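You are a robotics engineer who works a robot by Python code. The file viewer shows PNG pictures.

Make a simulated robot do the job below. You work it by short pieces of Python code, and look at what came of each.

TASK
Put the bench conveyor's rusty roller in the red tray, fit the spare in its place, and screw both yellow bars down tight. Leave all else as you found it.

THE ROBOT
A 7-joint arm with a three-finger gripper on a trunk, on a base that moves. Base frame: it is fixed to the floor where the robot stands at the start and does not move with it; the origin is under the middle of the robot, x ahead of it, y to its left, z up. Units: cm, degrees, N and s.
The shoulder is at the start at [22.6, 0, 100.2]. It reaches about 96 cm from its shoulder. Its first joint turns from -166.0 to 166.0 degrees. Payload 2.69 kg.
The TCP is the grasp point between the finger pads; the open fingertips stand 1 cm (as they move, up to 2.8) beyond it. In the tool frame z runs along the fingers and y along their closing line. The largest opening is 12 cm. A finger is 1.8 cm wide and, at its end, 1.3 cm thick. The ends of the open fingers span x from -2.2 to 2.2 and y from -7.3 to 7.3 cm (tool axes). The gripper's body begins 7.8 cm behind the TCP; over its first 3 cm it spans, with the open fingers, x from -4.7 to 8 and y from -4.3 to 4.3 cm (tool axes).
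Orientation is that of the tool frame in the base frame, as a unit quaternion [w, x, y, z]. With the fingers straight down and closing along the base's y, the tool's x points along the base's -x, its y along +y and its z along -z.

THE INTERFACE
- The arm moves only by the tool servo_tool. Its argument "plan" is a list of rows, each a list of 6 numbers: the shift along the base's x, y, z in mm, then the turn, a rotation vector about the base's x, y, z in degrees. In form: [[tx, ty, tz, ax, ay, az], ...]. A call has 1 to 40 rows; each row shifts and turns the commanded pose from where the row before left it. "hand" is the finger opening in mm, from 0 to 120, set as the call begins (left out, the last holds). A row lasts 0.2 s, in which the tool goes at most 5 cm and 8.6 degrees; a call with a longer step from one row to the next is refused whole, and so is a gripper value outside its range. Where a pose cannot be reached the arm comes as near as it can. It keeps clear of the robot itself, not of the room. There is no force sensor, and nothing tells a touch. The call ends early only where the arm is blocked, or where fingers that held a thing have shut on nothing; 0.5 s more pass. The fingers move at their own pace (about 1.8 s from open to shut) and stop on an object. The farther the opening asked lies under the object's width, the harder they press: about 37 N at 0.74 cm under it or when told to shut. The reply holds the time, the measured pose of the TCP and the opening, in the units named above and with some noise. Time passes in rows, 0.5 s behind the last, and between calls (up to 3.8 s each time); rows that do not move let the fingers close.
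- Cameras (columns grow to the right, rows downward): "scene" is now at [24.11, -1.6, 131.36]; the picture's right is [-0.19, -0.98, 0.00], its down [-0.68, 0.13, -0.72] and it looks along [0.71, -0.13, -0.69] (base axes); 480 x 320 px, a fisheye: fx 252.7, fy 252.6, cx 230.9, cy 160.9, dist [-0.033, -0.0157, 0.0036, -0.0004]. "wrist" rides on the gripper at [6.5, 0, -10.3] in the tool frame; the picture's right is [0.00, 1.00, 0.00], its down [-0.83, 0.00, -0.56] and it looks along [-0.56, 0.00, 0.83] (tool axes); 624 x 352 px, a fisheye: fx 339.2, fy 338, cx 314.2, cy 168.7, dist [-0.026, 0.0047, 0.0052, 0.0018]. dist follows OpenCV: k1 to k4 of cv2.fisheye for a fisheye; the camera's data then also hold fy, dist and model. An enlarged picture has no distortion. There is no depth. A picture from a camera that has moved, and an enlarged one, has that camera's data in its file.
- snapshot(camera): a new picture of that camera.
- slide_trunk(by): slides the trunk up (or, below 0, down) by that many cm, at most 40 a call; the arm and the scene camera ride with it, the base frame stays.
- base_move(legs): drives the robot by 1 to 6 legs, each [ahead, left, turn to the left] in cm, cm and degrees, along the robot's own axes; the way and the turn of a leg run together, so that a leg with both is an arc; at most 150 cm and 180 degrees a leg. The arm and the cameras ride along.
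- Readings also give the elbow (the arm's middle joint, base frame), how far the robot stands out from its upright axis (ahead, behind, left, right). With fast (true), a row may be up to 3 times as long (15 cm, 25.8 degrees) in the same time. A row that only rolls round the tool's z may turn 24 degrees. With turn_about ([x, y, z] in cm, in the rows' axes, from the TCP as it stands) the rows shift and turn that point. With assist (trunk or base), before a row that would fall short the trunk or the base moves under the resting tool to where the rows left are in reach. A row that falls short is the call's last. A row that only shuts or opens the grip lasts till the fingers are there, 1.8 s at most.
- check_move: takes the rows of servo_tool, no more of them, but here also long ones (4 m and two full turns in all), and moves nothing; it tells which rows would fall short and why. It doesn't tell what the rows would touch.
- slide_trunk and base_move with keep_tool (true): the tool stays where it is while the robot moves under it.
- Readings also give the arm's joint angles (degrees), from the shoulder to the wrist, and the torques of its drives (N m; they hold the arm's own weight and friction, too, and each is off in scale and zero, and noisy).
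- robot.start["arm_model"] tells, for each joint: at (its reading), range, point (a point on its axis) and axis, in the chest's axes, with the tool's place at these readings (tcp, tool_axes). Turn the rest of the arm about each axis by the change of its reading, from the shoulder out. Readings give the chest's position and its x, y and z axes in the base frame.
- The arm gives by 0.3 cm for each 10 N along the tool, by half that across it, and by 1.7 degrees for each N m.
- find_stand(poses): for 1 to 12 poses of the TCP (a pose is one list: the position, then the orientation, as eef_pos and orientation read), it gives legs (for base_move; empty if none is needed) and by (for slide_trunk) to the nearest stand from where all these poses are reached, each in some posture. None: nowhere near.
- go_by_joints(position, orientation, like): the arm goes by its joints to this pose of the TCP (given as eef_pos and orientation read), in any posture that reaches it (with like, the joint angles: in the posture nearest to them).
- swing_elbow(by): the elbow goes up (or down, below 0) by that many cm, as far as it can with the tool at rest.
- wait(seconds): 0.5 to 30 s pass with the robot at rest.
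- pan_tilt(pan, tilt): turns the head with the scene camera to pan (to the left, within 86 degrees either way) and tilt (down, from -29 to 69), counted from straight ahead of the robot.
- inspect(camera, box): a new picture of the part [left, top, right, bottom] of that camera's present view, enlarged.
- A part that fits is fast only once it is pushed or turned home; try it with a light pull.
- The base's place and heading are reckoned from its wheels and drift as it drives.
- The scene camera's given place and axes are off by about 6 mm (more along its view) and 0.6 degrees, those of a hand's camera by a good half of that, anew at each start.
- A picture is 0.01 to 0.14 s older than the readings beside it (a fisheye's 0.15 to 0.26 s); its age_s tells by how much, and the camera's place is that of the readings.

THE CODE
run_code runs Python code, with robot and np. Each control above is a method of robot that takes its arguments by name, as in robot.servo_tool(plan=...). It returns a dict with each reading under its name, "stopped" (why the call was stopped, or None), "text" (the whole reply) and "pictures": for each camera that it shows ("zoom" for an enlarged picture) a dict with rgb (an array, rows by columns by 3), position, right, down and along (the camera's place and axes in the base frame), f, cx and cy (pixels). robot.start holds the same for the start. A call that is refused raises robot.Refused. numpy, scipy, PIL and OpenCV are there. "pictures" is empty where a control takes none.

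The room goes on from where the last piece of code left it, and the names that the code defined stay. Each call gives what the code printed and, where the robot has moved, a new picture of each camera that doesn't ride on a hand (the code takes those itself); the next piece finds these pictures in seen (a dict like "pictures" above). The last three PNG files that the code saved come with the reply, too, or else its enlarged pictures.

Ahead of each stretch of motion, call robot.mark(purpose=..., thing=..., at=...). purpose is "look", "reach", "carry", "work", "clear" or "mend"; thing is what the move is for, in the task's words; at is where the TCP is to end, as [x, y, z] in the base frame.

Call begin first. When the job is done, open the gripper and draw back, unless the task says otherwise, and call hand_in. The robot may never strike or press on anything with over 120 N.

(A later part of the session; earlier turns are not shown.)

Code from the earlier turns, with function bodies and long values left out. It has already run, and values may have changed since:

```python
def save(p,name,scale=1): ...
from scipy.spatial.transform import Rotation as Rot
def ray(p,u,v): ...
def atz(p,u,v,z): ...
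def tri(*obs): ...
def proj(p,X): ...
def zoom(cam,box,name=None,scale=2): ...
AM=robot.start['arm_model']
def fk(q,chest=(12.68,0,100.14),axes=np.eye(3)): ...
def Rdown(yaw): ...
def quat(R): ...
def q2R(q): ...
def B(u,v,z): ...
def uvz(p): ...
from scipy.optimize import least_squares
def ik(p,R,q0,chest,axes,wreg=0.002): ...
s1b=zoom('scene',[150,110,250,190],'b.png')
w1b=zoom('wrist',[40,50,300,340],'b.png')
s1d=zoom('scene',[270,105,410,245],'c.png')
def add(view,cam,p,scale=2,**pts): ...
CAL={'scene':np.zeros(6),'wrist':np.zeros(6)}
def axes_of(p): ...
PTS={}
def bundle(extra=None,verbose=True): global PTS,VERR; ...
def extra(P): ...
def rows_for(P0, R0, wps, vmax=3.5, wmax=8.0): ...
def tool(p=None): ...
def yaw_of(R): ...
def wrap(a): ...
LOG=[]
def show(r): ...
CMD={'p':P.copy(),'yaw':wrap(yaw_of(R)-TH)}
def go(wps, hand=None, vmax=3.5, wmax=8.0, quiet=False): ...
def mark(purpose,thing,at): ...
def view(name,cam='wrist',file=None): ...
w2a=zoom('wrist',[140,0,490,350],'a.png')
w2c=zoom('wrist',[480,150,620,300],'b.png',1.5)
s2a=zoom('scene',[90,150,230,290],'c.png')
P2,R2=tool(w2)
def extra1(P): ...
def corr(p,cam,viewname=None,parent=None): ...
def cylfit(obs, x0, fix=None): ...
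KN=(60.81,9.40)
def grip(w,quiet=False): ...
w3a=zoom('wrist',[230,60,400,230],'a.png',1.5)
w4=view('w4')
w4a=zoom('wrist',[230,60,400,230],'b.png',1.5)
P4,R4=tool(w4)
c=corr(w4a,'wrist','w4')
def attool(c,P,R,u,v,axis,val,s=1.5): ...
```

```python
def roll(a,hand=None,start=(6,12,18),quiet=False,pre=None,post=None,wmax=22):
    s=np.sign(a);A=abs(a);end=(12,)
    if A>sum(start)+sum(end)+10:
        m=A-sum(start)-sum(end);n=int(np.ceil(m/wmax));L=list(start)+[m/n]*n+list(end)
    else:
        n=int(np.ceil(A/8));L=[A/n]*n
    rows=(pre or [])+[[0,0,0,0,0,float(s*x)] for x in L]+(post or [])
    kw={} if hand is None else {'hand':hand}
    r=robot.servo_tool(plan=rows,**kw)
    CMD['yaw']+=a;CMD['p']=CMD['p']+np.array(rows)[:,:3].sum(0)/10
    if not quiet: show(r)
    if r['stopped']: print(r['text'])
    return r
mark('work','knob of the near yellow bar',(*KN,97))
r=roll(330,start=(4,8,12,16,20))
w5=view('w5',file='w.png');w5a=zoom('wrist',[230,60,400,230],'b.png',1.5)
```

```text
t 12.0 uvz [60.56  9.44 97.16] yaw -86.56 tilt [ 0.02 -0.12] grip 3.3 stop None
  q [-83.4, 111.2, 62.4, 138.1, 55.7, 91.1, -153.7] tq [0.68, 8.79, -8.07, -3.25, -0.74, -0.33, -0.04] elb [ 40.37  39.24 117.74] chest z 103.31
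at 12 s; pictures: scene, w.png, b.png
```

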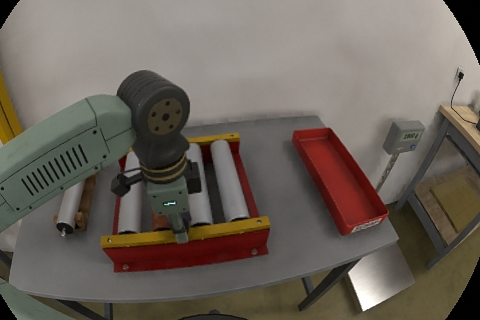

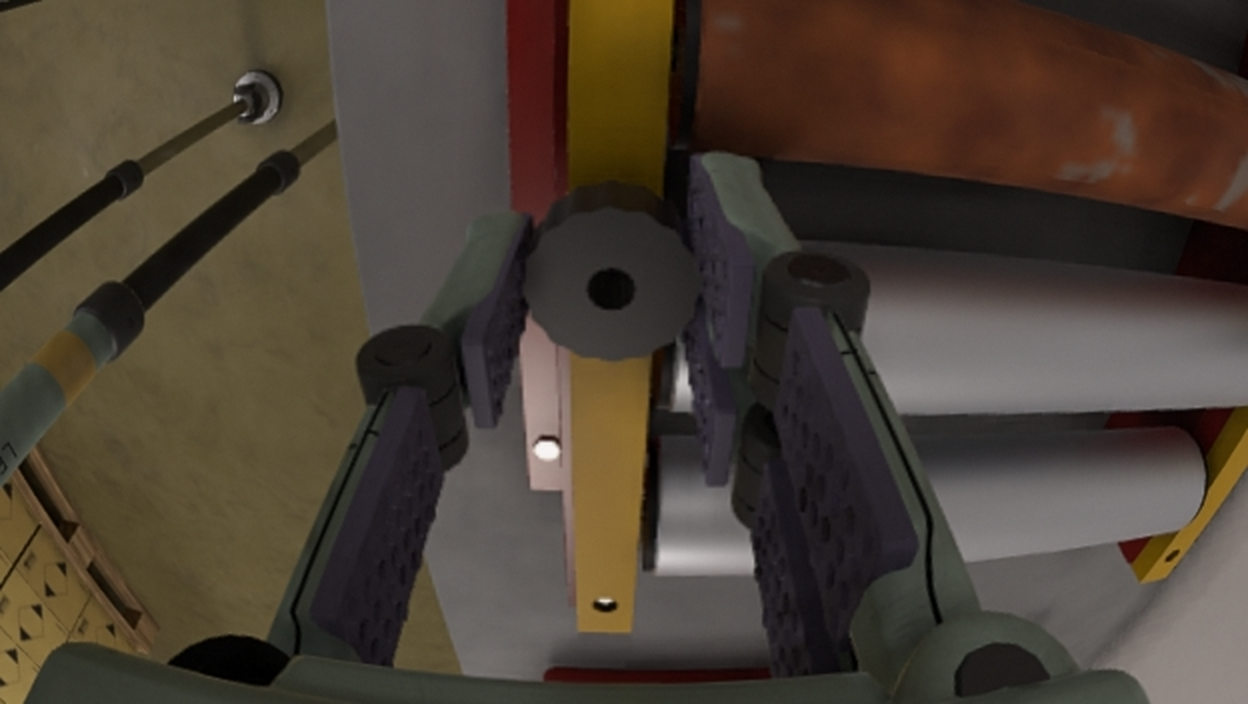

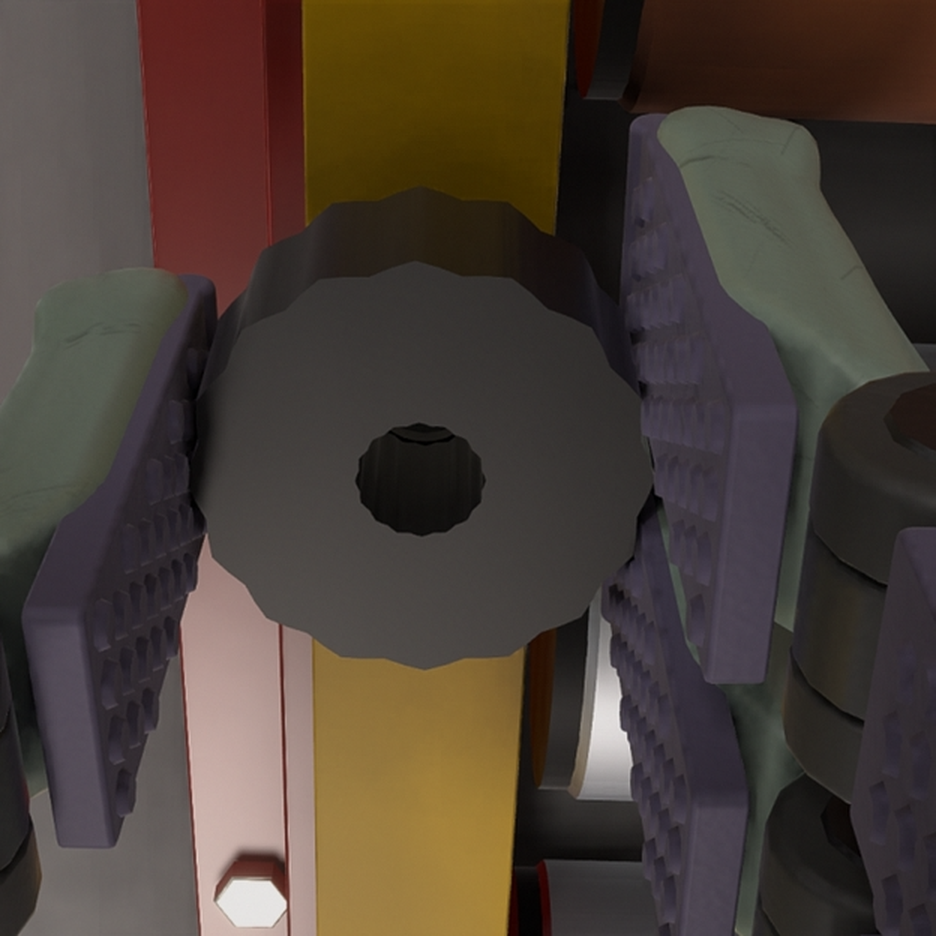

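```python
add('w5','wrist',w5,hNR=(605,604),hFR=(1172,556),cNRb=(632,632),cNRf=(578,631))
add('w5','wrist',w5a,1.5,boltR=(251,901))
Z0=[[0,0,0,0,0,0]]
def stroke(a,dz=0,dxy=(0,0),hand=None,quiet=False,wait=1):
    # a roll whose first two rows also shift
    s=np.sign(a);d=B(dxy[0],dxy[1],dz)*10
    pre=(Z0*wait if hand is not None else [])+[[*map(float,d/2),0,0,float(4*s)],[*map(float,d/2),0,0,float(8*s)]]
    CMD['yaw']+=12*s
    return roll(a-12*s,hand=hand,start=(16,),pre=pre,quiet=quiet)
r=stroke(-330,dz=0.1,dxy=(0.1,0),hand=44)
w6=view('w6');w6a=zoom('wrist',[230,60,400,230],'a.png',1.5)
r=grip(24)
r=stroke(330,dz=0.4)
w7=view('w7');w7a=zoom('wrist',[230,60,400,230],'b.png',1.5)
print(uvz(CMD['p']),CMD['yaw'])
```

```text
t 16.6 uvz [60.85  9.27 97.18] yaw -57.12 tilt [ 0.02 -0.12] grip 4.47 stop None
  q [-73.9, 95.5, 57.7, 137.9, 61.3, 106.5, 167.4] tq [-0.93, 10.95, -8.94, -3.49, 0.03, 0.05, -0.05] elb [ 46.18  40.47 108.86] chest z 103.31
t 17.7 uvz [60.78  9.41 97.11] yaw -56.72 tilt [-0.02 -0.23] grip 3.3 stop None
  q [-73.9, 95.6, 57.7, 137.9, 61.2, 106.4, 166.9] tq [-1.15, 11.17, -8.99, -3.52, 0.27, 0.16, 0.0] elb [ 46.18  40.47 108.86] chest z 103.31
t 21.8 uvz [60.73  9.36 97.27] yaw -86.96 tilt [-0.17 -0.19] grip 3.3 stop None
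  q [-83.2, 111.3, 62.3, 137.7, 55.3, 91.3, -153.2] tq [-0.7, 9.98, -12.6, -6.5, 1.05, -0.68, -0.04] elb [ 40.35  39.15 117.95] chest z 103.26
[60.91  9.4  97.5 ] 273
at 22 s; pictures: scene, a.png, b.png
```

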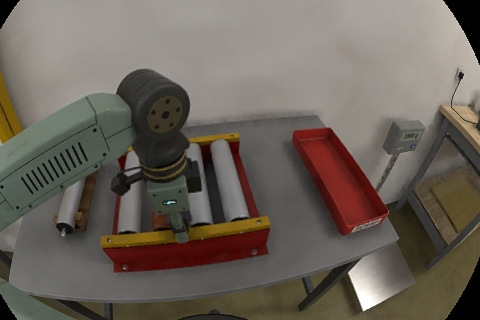

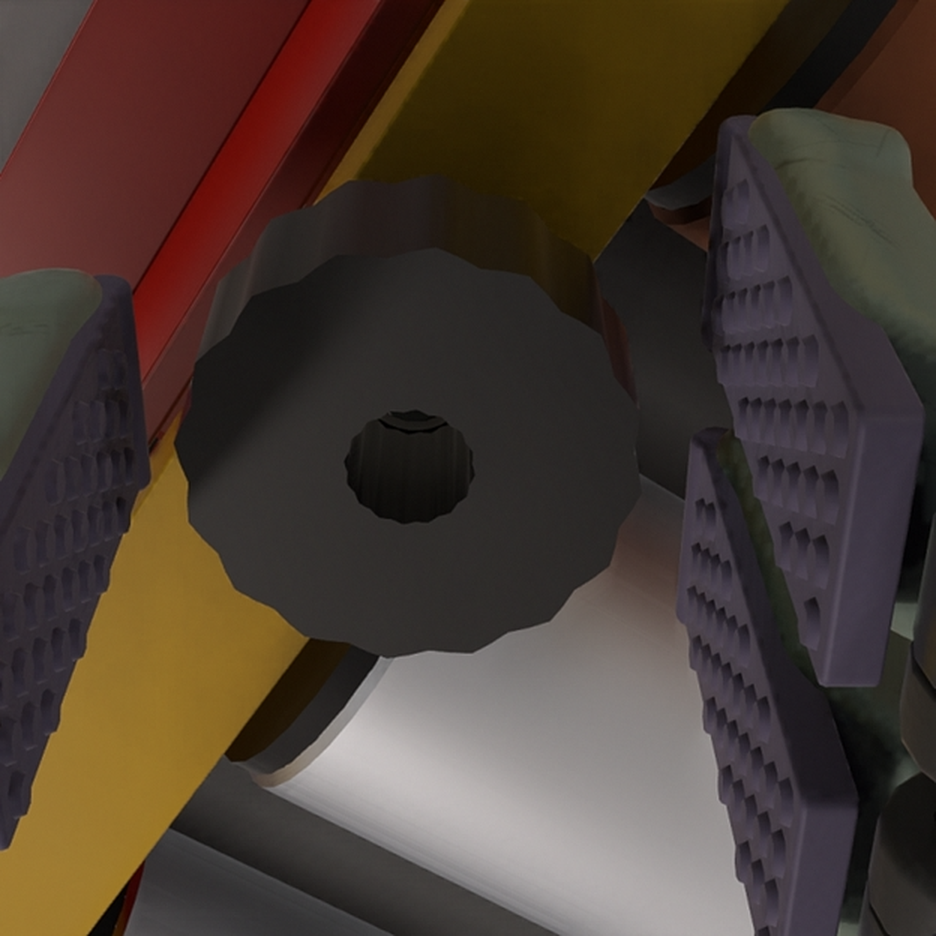

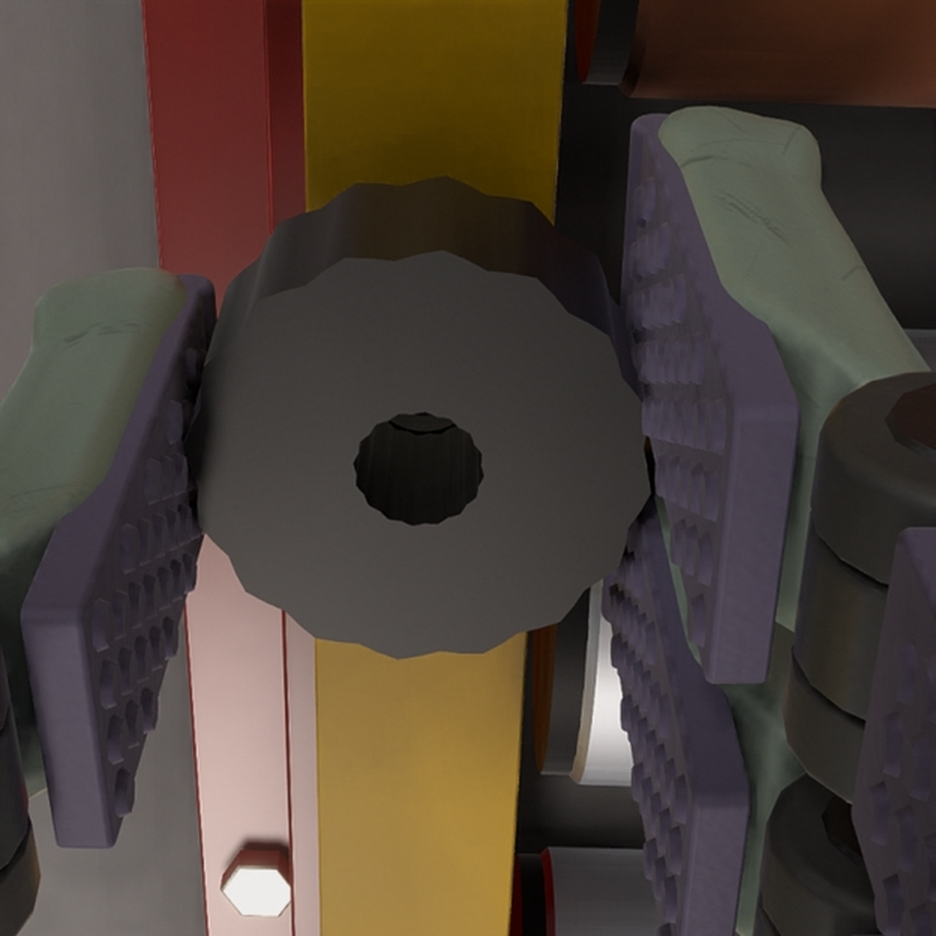

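```python
def jac(r):
    q=r['joint angles'];R=np.eye(3);t=np.zeros(3);ax=[];pt=[]
    for i in range(7):
        a=np.array(AM['axis'][i]);a=a/np.linalg.norm(a);p=np.array(AM['point'][i])
        pt.append(R@p+t);ax.append(R@a)
        Ri=Rot.from_rotvec(a*np.radians(q[i]-AM['at'][i])).as_matrix();t=R@(p-Ri@p)+t;R=R@Ri
    tcp=R@np.array(AM['tcp'])+t
    return np.array([np.r_[np.cross(a,tcp-p)/100,a] for a,p in zip(ax,pt)]),np.array(ax),np.array(pt),tcp
def dFz(r,ref):
    J=jac(r)[0][:,2];d=np.array(r['joint torques'])-ref['joint torques'];return float(J@d/(J@J))
refN=LOG[3][0];print(dFz(r,refN))
nN=2
for k in range(2):
    r=stroke(-330,dz=-0.29,hand=44,quiet=True)
    r=grip(24,True);za=tool()[0][2]
    r=stroke(330,dz=0.4);nN+=1
    F=dFz(r,refN);print(nN,'rise',tool()[0][2]-za,'cmd z',CMD['p'][2],'pull',F)
    if F<5 or r['stopped']: break
w8=view('w8');w8a=zoom('wrist',[230,60,400,230],'b.png',1.5)
```

```text
17.395402515714864
t 31.2 uvz [60.79  9.36 97.42] yaw -86.65 tilt [-0.22 -0.09] grip 3.33 stop None
  q [-83.4, 111.8, 62.3, 137.7, 55.0, 90.9, -153.2] tq [-0.11, 9.86, -11.73, -6.63, 0.97, -0.19, -0.07] elb [ 40.31  39.09 118.43] chest z 103.39
3 rise 0.24859195513570853 cmd z 97.61 pull 15.535056215630378
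t 40.9 uvz [60.77  9.4  97.44] yaw -86.89 tilt [-0.24 -0.3 ] grip 3.36 stop None
  q [-83.2, 111.2, 61.9, 137.6, 55.1, 91.6, -153.3] tq [-1.49, 9.44, -11.47, -6.89, 1.57, -0.1, -0.06] elb [ 40.54  39.16 117.92] chest z 103.36
4 rise 0.11377481490070807 cmd z 97.72 pull 15.1775750010282
at 41 s; pictures: scene, b.png
```

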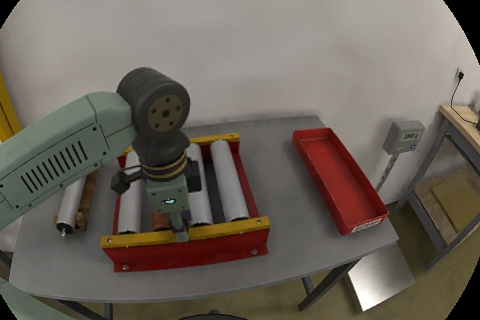

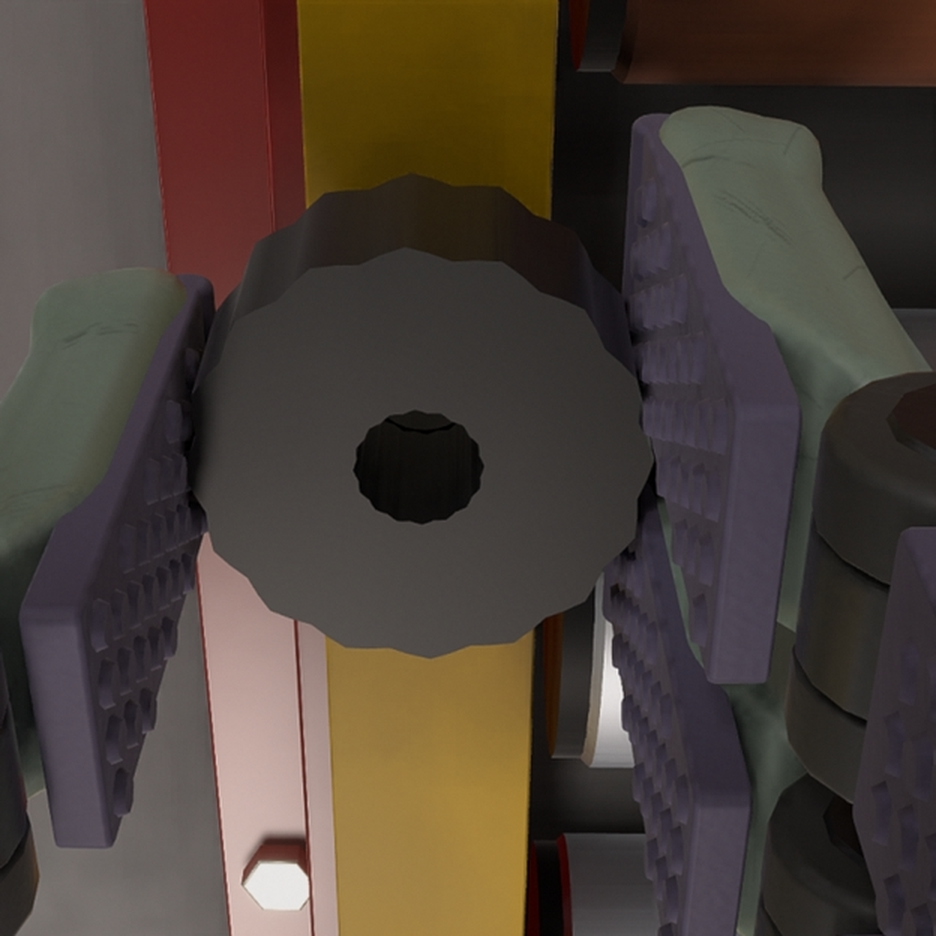

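```python
for k in range(3):
    r=stroke(-330,dz=-0.29,hand=44,quiet=True)
    r=grip(24,True);za=tool()[0][2]
    r=stroke(330,dz=0.4);nN+=1
    F=dFz(r,refN);zz=tool()[0][2];print(nN,'rise',zz-za,'cmd z',CMD['p'][2],'pull',F)
    if F<10.5 or r['stopped'] or CMD['p'][2]-zz<0.08: break
w8=view('w8');w8a=zoom('wrist',[230,60,400,230],'b.png',1.5)
zoom('scene',[155,200,215,260],'c.png');
```

```text
t 50.8 uvz [60.67  9.44 97.8 ] yaw -86.96 tilt [-0.24 -0.18] grip 3.31 stop None
  q [-83.0, 111.4, 61.3, 137.1, 54.6, 92.1, -153.3] tq [-0.5, 9.23, -8.8, -4.72, 0.16, 0.21, 0.03] elb [ 40.51  39.   118.38] chest z 103.29
5 rise 0.2686369575374954 cmd z 97.83 pull 4.715456520513408
at 51 s; pictures: scene, b.png, c.png
```

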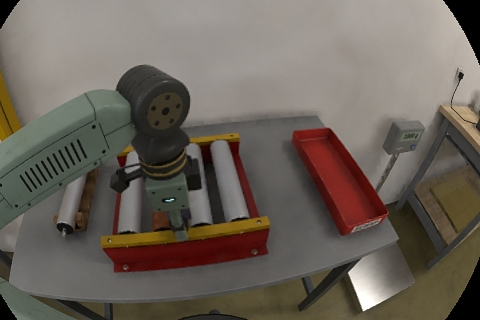

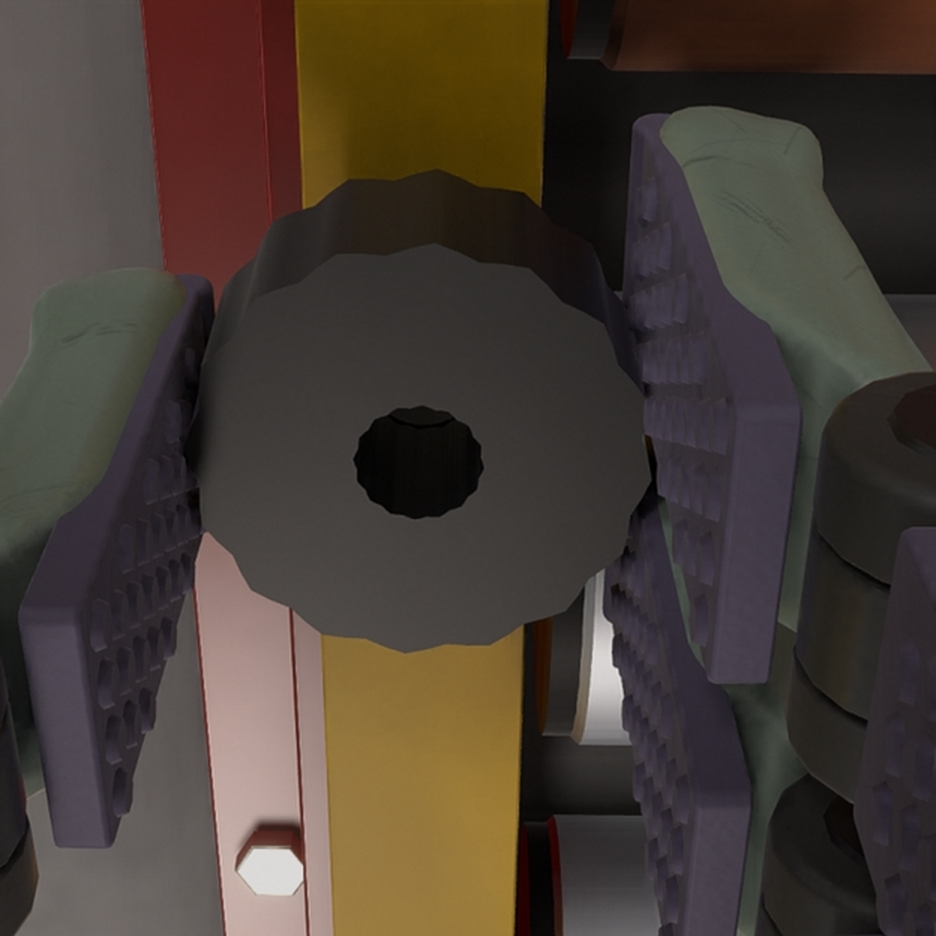

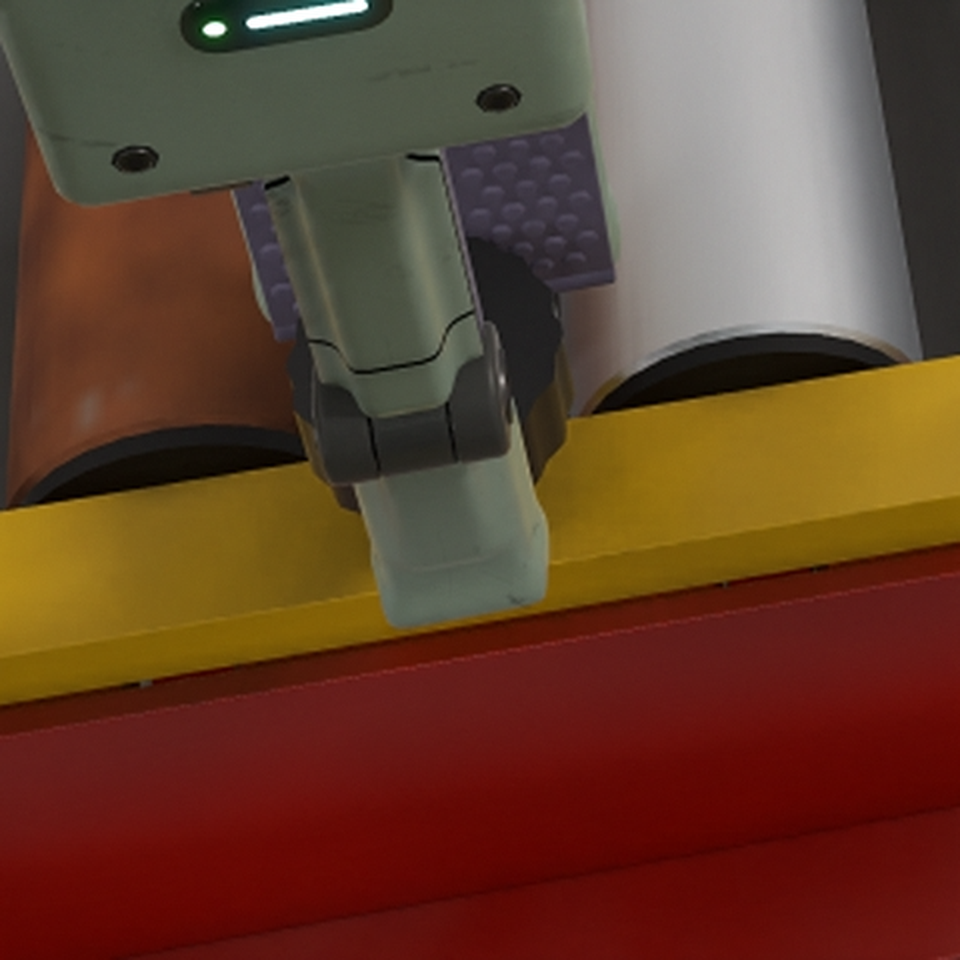

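```python
ZB=84.95
c=corr(s1d,'scene','s1');cw=corr(w1b,'wrist','w1')
for n,a,b in [('tray front left rim',(440,738),(832,340)),('front right',(722,690),(366,340)),('back left',(123,236),(995,997)),('back right',(322,213),(718,998))]:
    x,e=tri((c,a[0]/2,a[1]/2),(cw,b[0]/2,b[1]/2));print(n,uvz(x),e)
print('bench back',uvz(atz(c,250/2,152/2,ZB)),uvz(atz(c,0,175/2,ZB)))
print('tray floor',[uvz(tri((c,305/2,264/2),(cw,757/2,927/2))[0])])
mark('carry','knob of the near yellow bar',(55.5,-15,88.9))
r=go([(60.85,9.4,101.0,273)],vmax=1.0)
w9=view('w9',file='w.png');w9a=zoom('wrist',[230,10,400,180],'b.png',1.5)
s9a=zoom('scene',[155,200,215,260],'c.png');
```

```text
tray front left rim [ 56.65 -25.38  89.96] [0.07, 0.07]
front right [ 41.17  -6.29 122.71] [0.04, 0.04]
back left [ 91.56 -25.57  89.77] [0.01, 0.01]
back right [ 91.43 -38.77  89.96] [0.1, 0.1]
bench back [105.73 -42.1   84.95] [106.13 -22.88  84.95]
tray floor [array([ 89.95, -37.68,  87.2 ])]
t 52.3 uvz [ 60.82   9.45 101.15] yaw -87.17 tilt [-0.19 -0.09] grip 3.31 stop None
  q [-83.4, 113.1, 57.3, 133.8, 50.8, 95.0, -151.9] tq [-0.92, 8.9, -8.66, -4.86, 0.04, 0.2, 0.06] elb [ 40.23  38.51 119.1 ] chest z 103.3
at 52 s; pictures: scene, w.png, b.png, c.png
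```

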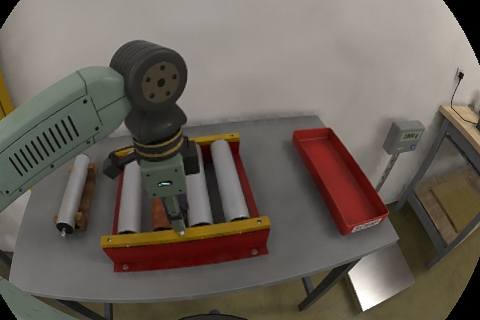

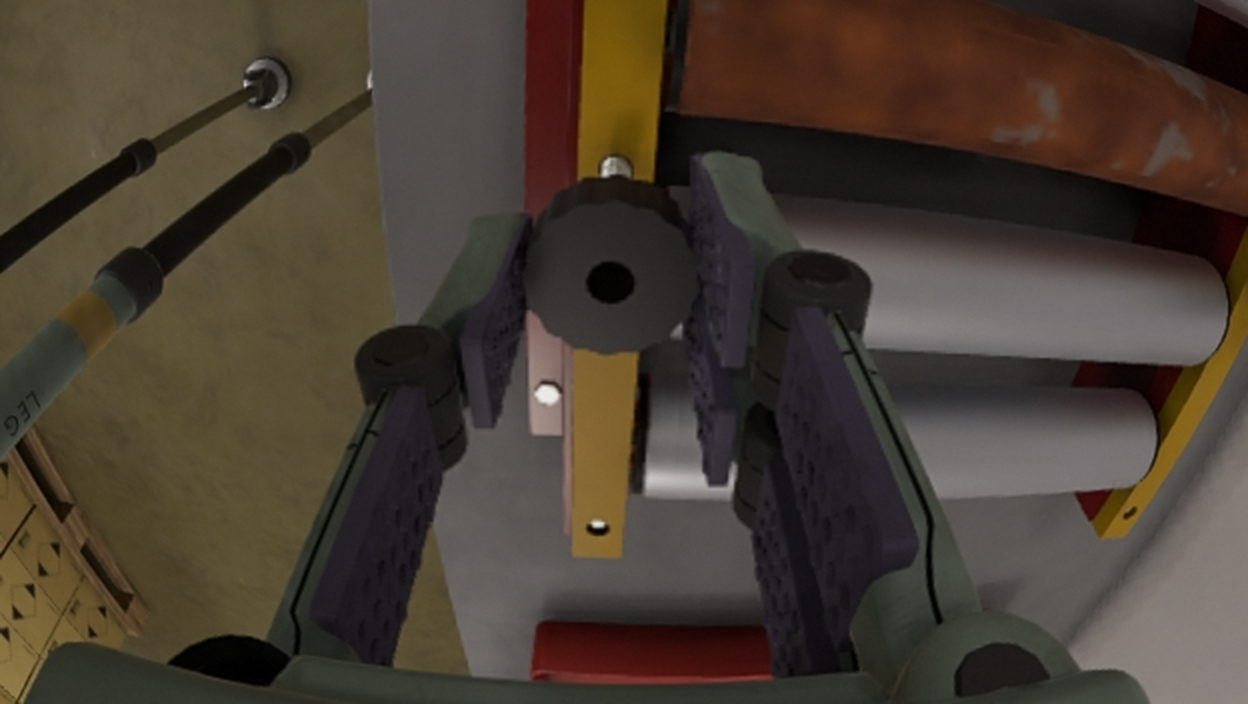

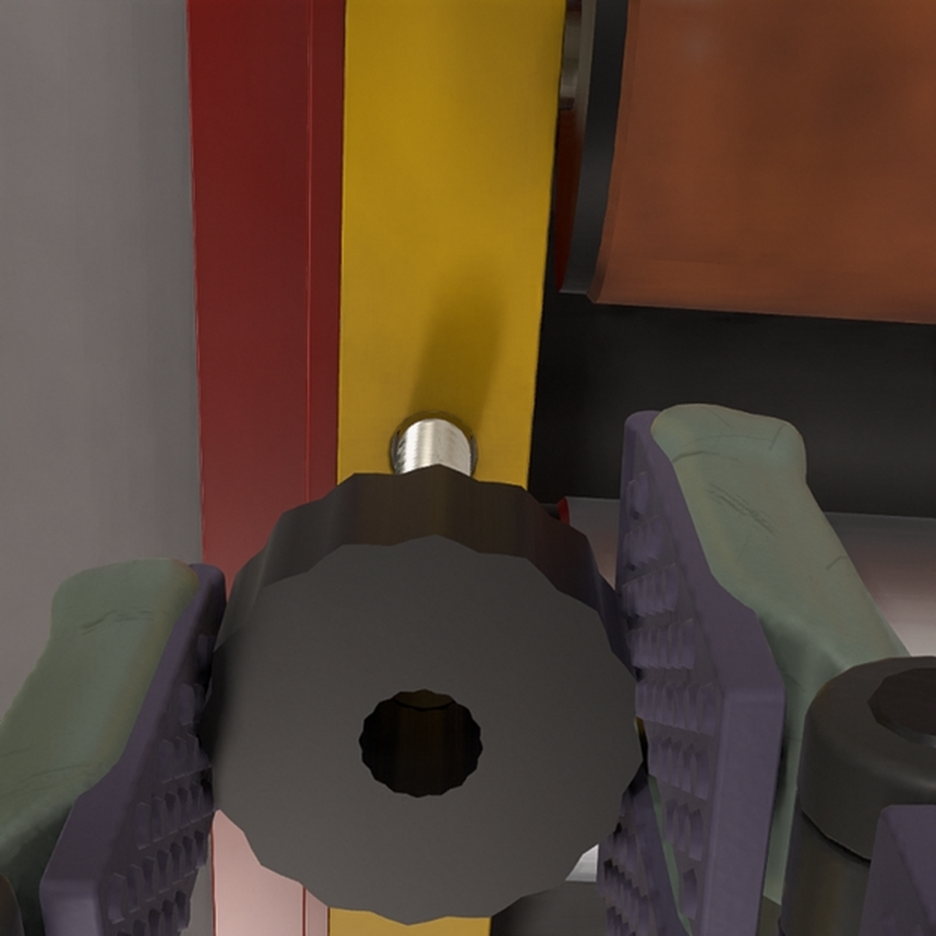

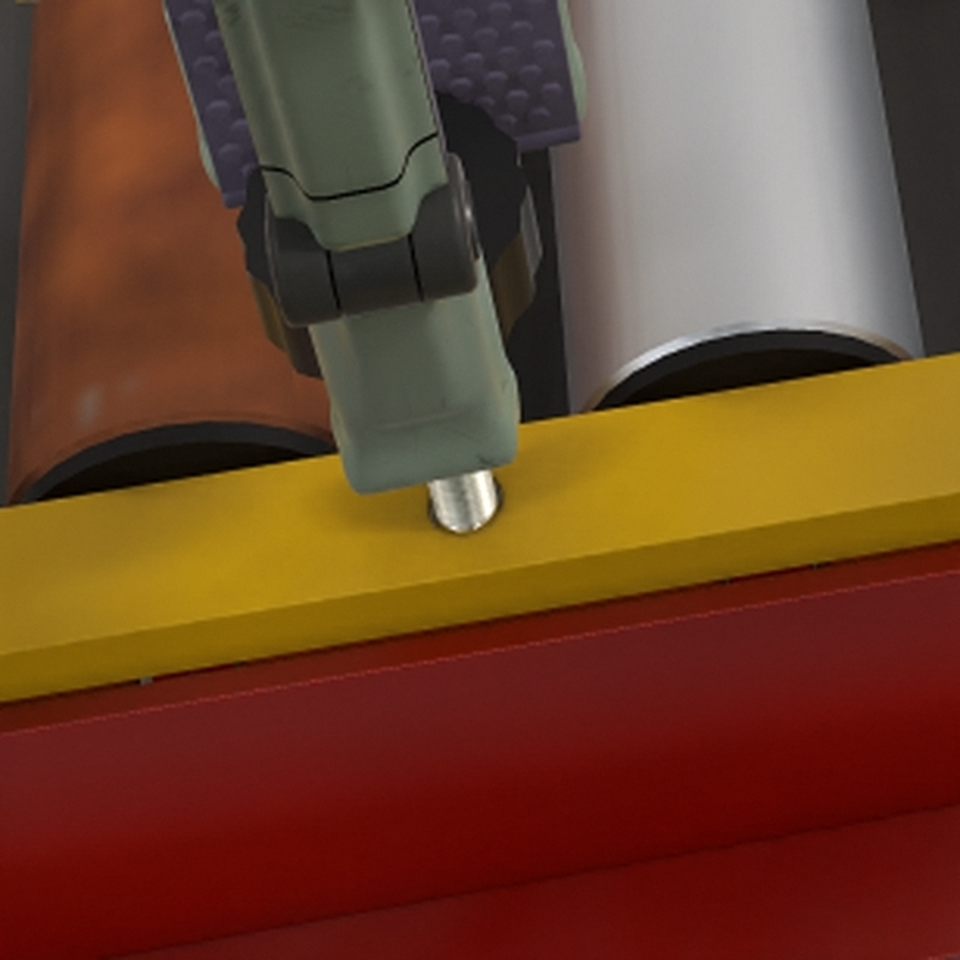

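```python
add('w9','wrist',w9,hNR=(598,527),hFR=(1130,513),cNRb=(622,557),cNRf=(572,556),boltR=(548,394))
PK1=(55.5,-13.5)
r=go([(57,-9,100.5,205),(*PK1,95,180),(*PK1,90.0,180)],quiet=False)
ra=r
r=go([(*PK1,88.85,180)],vmax=0.5);print(dFz(r,ra))
w10=view('w10',file='w.png')
s10a=zoom('scene',[265,205,335,275],'c.png');
```

```text
t 55.9 uvz [ 55.23 -13.58  89.94] yaw -179.85 tilt [-0.1  -0.18] grip 3.31 stop None
  q [-30.4, 104.8, 75.1, 139.3, 69.1, 88.0, -110.5] tq [-0.03, 10.66, -9.41, -3.16, 0.24, -0.02, -0.06] elb [ 65.19  21.49 113.28] chest z 103.34
t 57.2 uvz [ 55.3  -13.52  88.98] yaw -179.85 tilt [-0.12 -0.07] grip 3.31 stop None
  q [-30.2, 104.3, 77.0, 139.8, 70.9, 87.1, -110.7] tq [-0.91, 9.7, -8.55, -2.77, 0.28, -0.04, 0.03] elb [ 65.08  21.29 113.17] chest z 103.34
-3.721937177261925
at 57 s; pictures: scene, w.png, c.png
```

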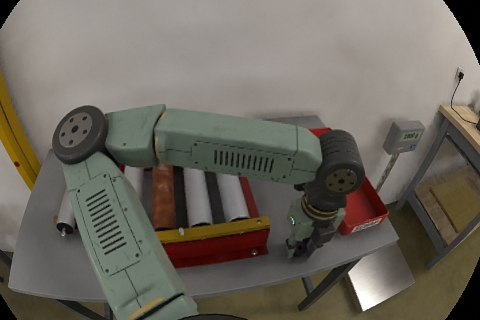

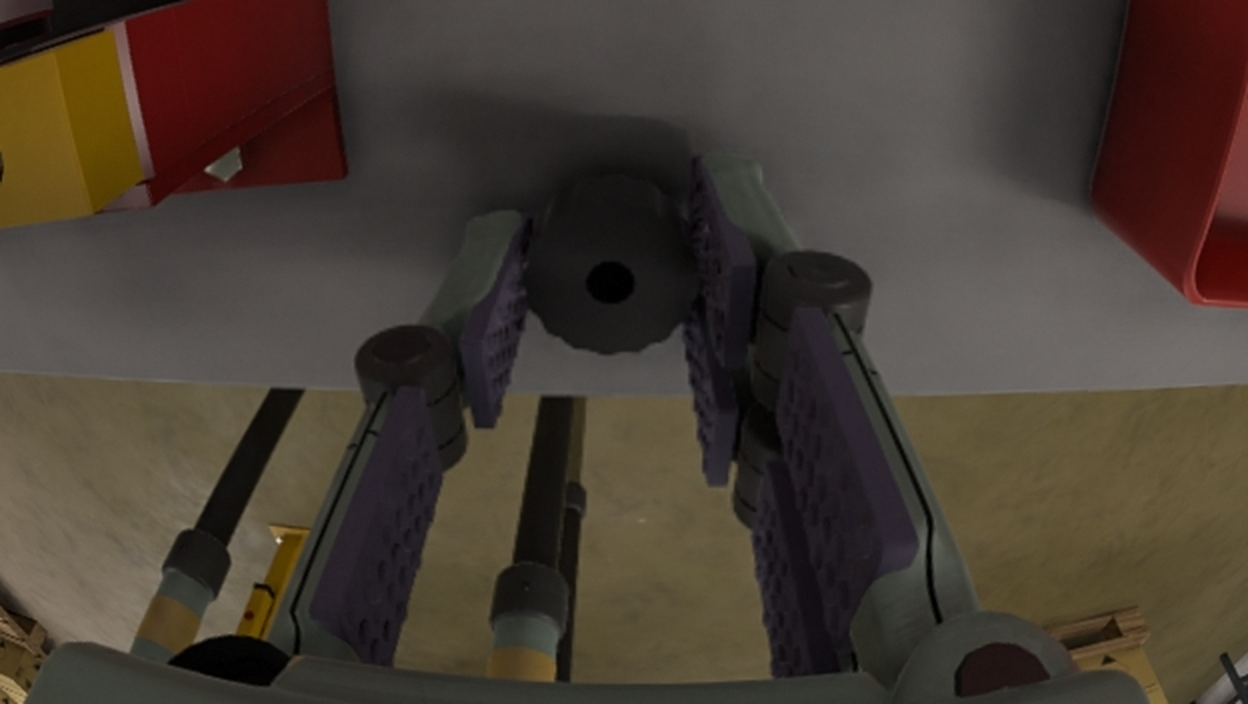

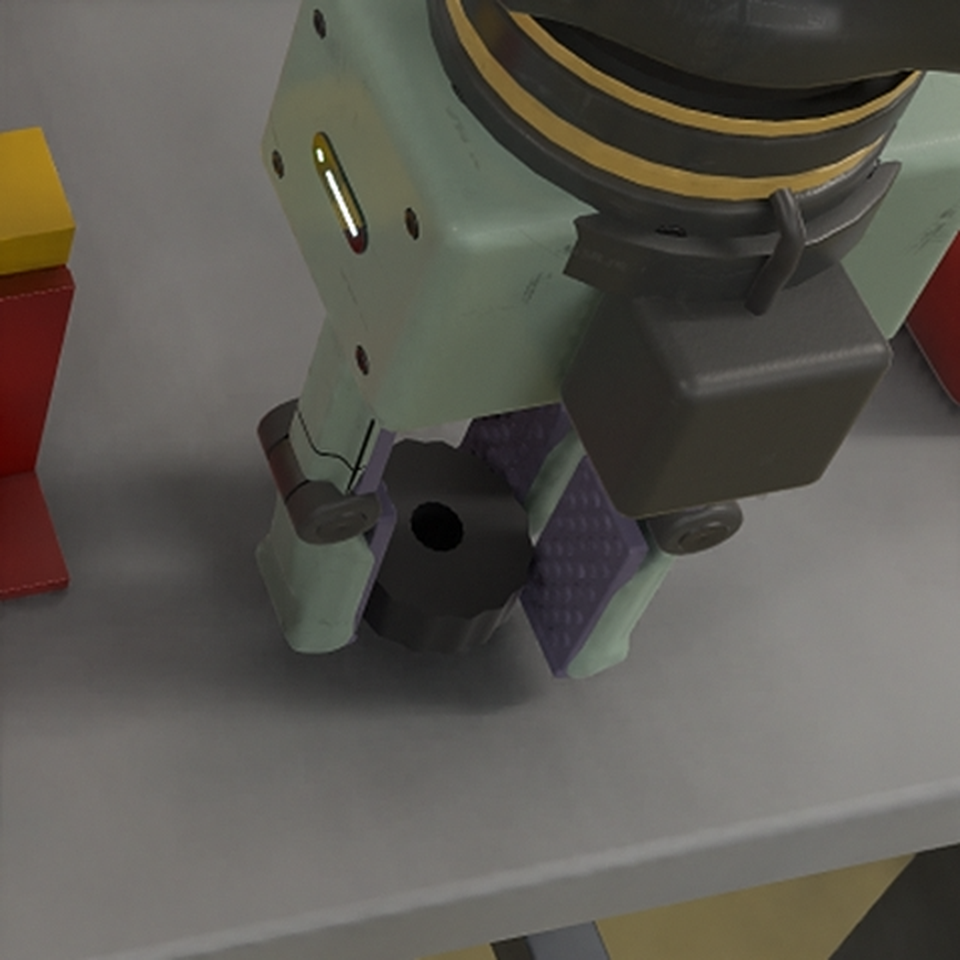

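```python
add('w10','wrist',w10,flangeR=(343,178),cNRf=(97,213),cNRb=(54,51))
mark('clear','knob of the near yellow bar',(*PK1,97))
r=grip(46)
w11=view('w11');w11a=zoom('wrist',[230,60,400,230],'a.png',1.5)
mark('reach','near yellow bar',(*KN,94.8))
r=go([(*PK1,97,178),(56.5,-9,100.5,160),(60.85,9.4,100.5,90)])
w12=view('w12',file='w.png');w12a=zoom('wrist',[140,0,490,350],'b.png')
```

```text
t 58.0 uvz [ 55.44 -13.6   88.95] yaw -179.98 tilt [-0.21  0.01] grip 4.57 stop None
  q [-30.2, 104.3, 77.2, 139.8, 71.0, 87.0, -110.8] tq [-0.69, 10.35, -10.11, -2.8, 0.08, 0.09, -0.01] elb [ 65.08  21.29 113.17] chest z 103.34
t 61.7 uvz [ 60.82   9.39 100.55] yaw 90.14 tilt [-0.1   0.19] grip 4.57 stop None
  q [-76.0, 102.8, 55.0, 134.4, 55.5, 104.4, 23.0] tq [-0.33, 10.23, -8.83, -4.07, 0.02, 0.21, 0.01] elb [ 44.5   39.9  113.02] chest z 103.32
at 62 s; pictures: scene, a.png, w.png, b.png
```

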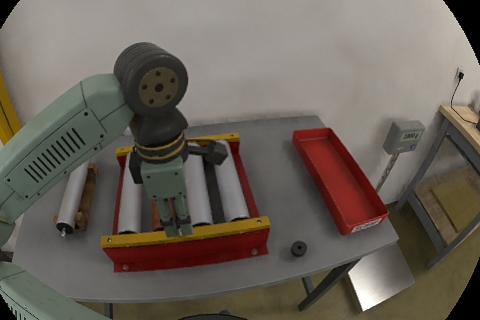

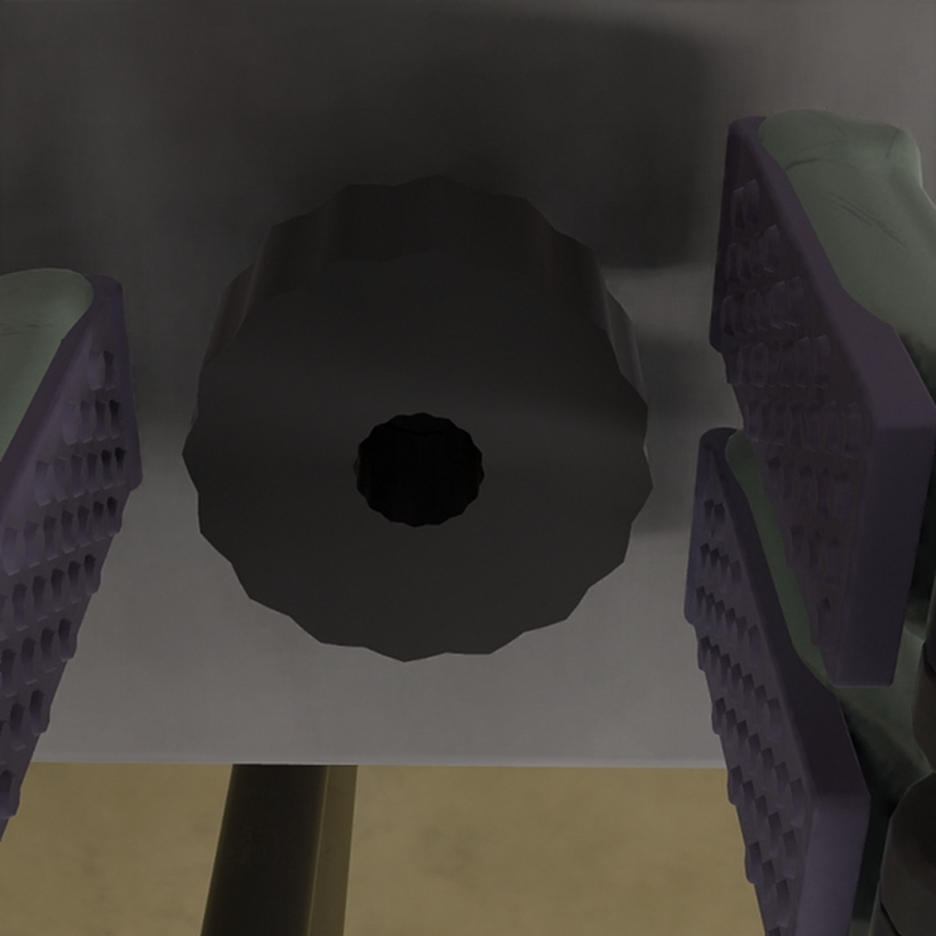

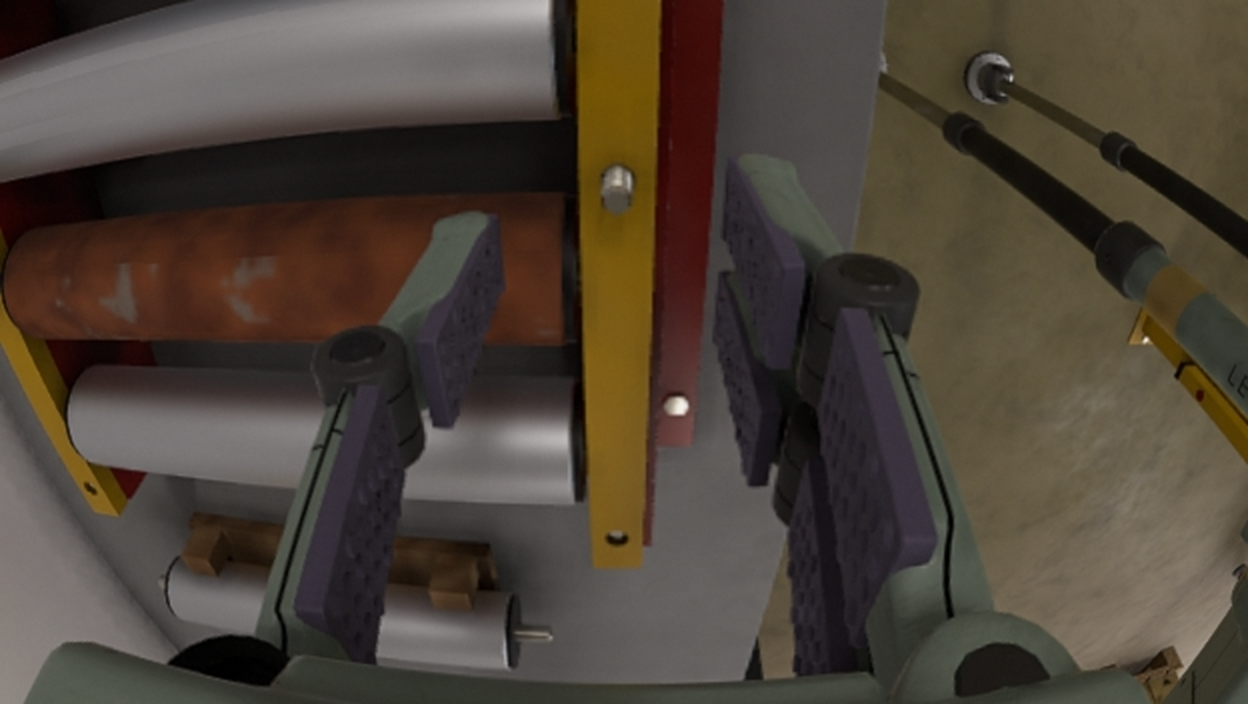

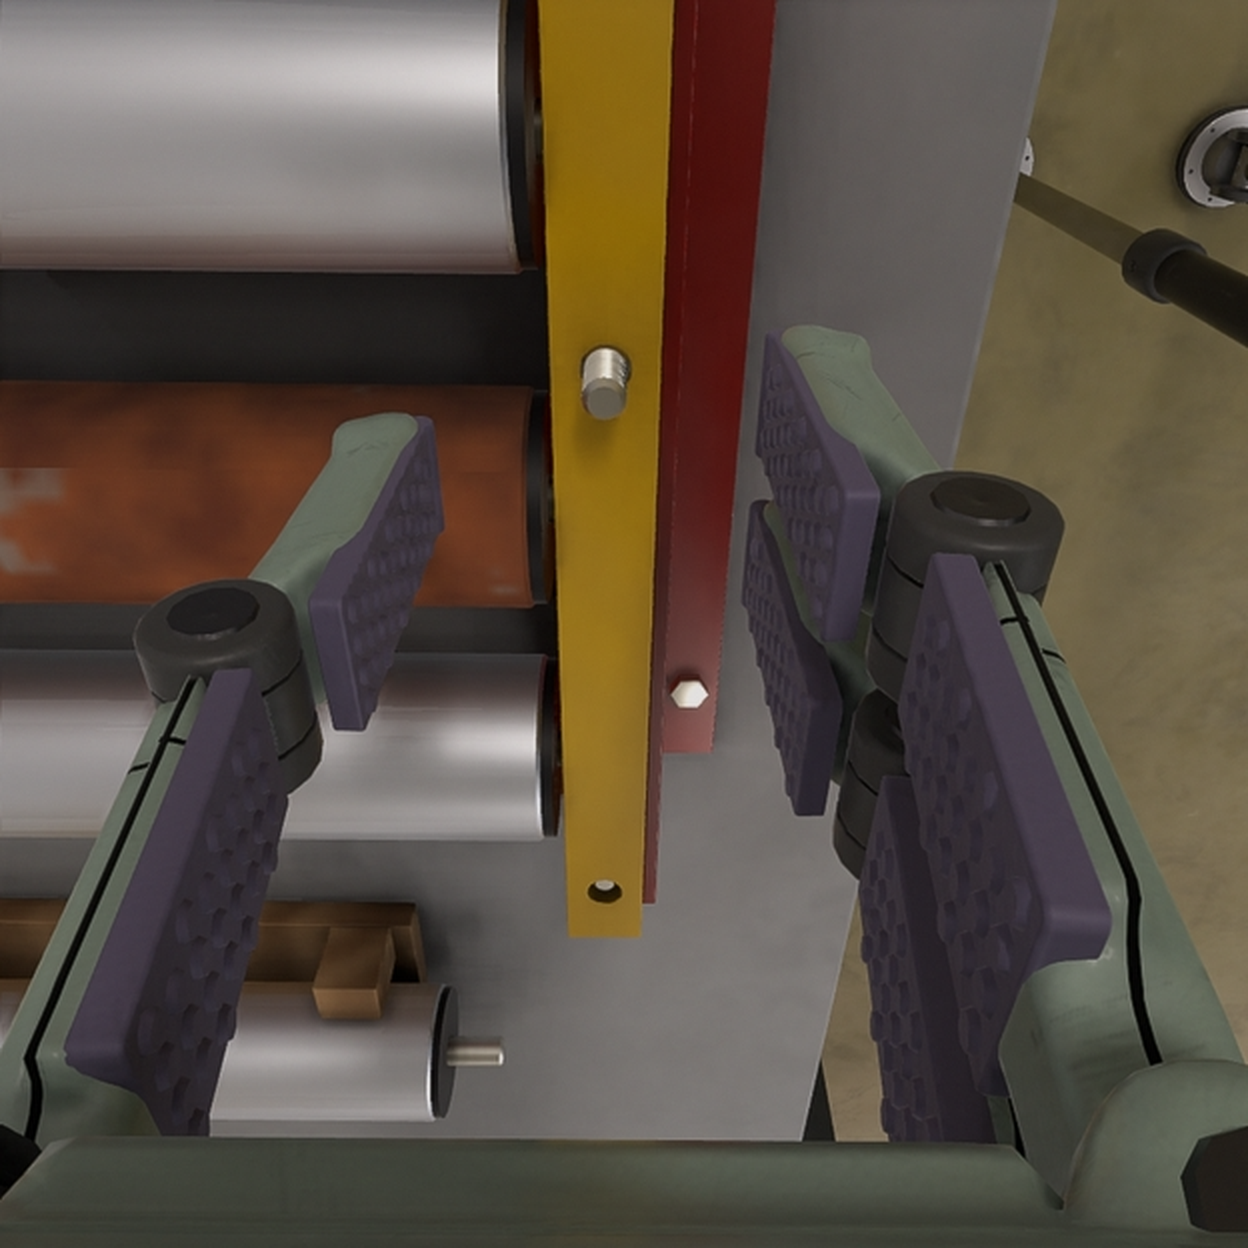

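```python
w12b=zoom('wrist',[270,50,350,130],'a.png',1.5)
w12c=zoom('wrist',[20,160,290,350],'b.png',2)
s12=view('s12','scene')
s12a=zoom('scene',[235,195,315,275],'c.png')
```

```text
at 62 s; pictures: a.png, b.png, c.png
```

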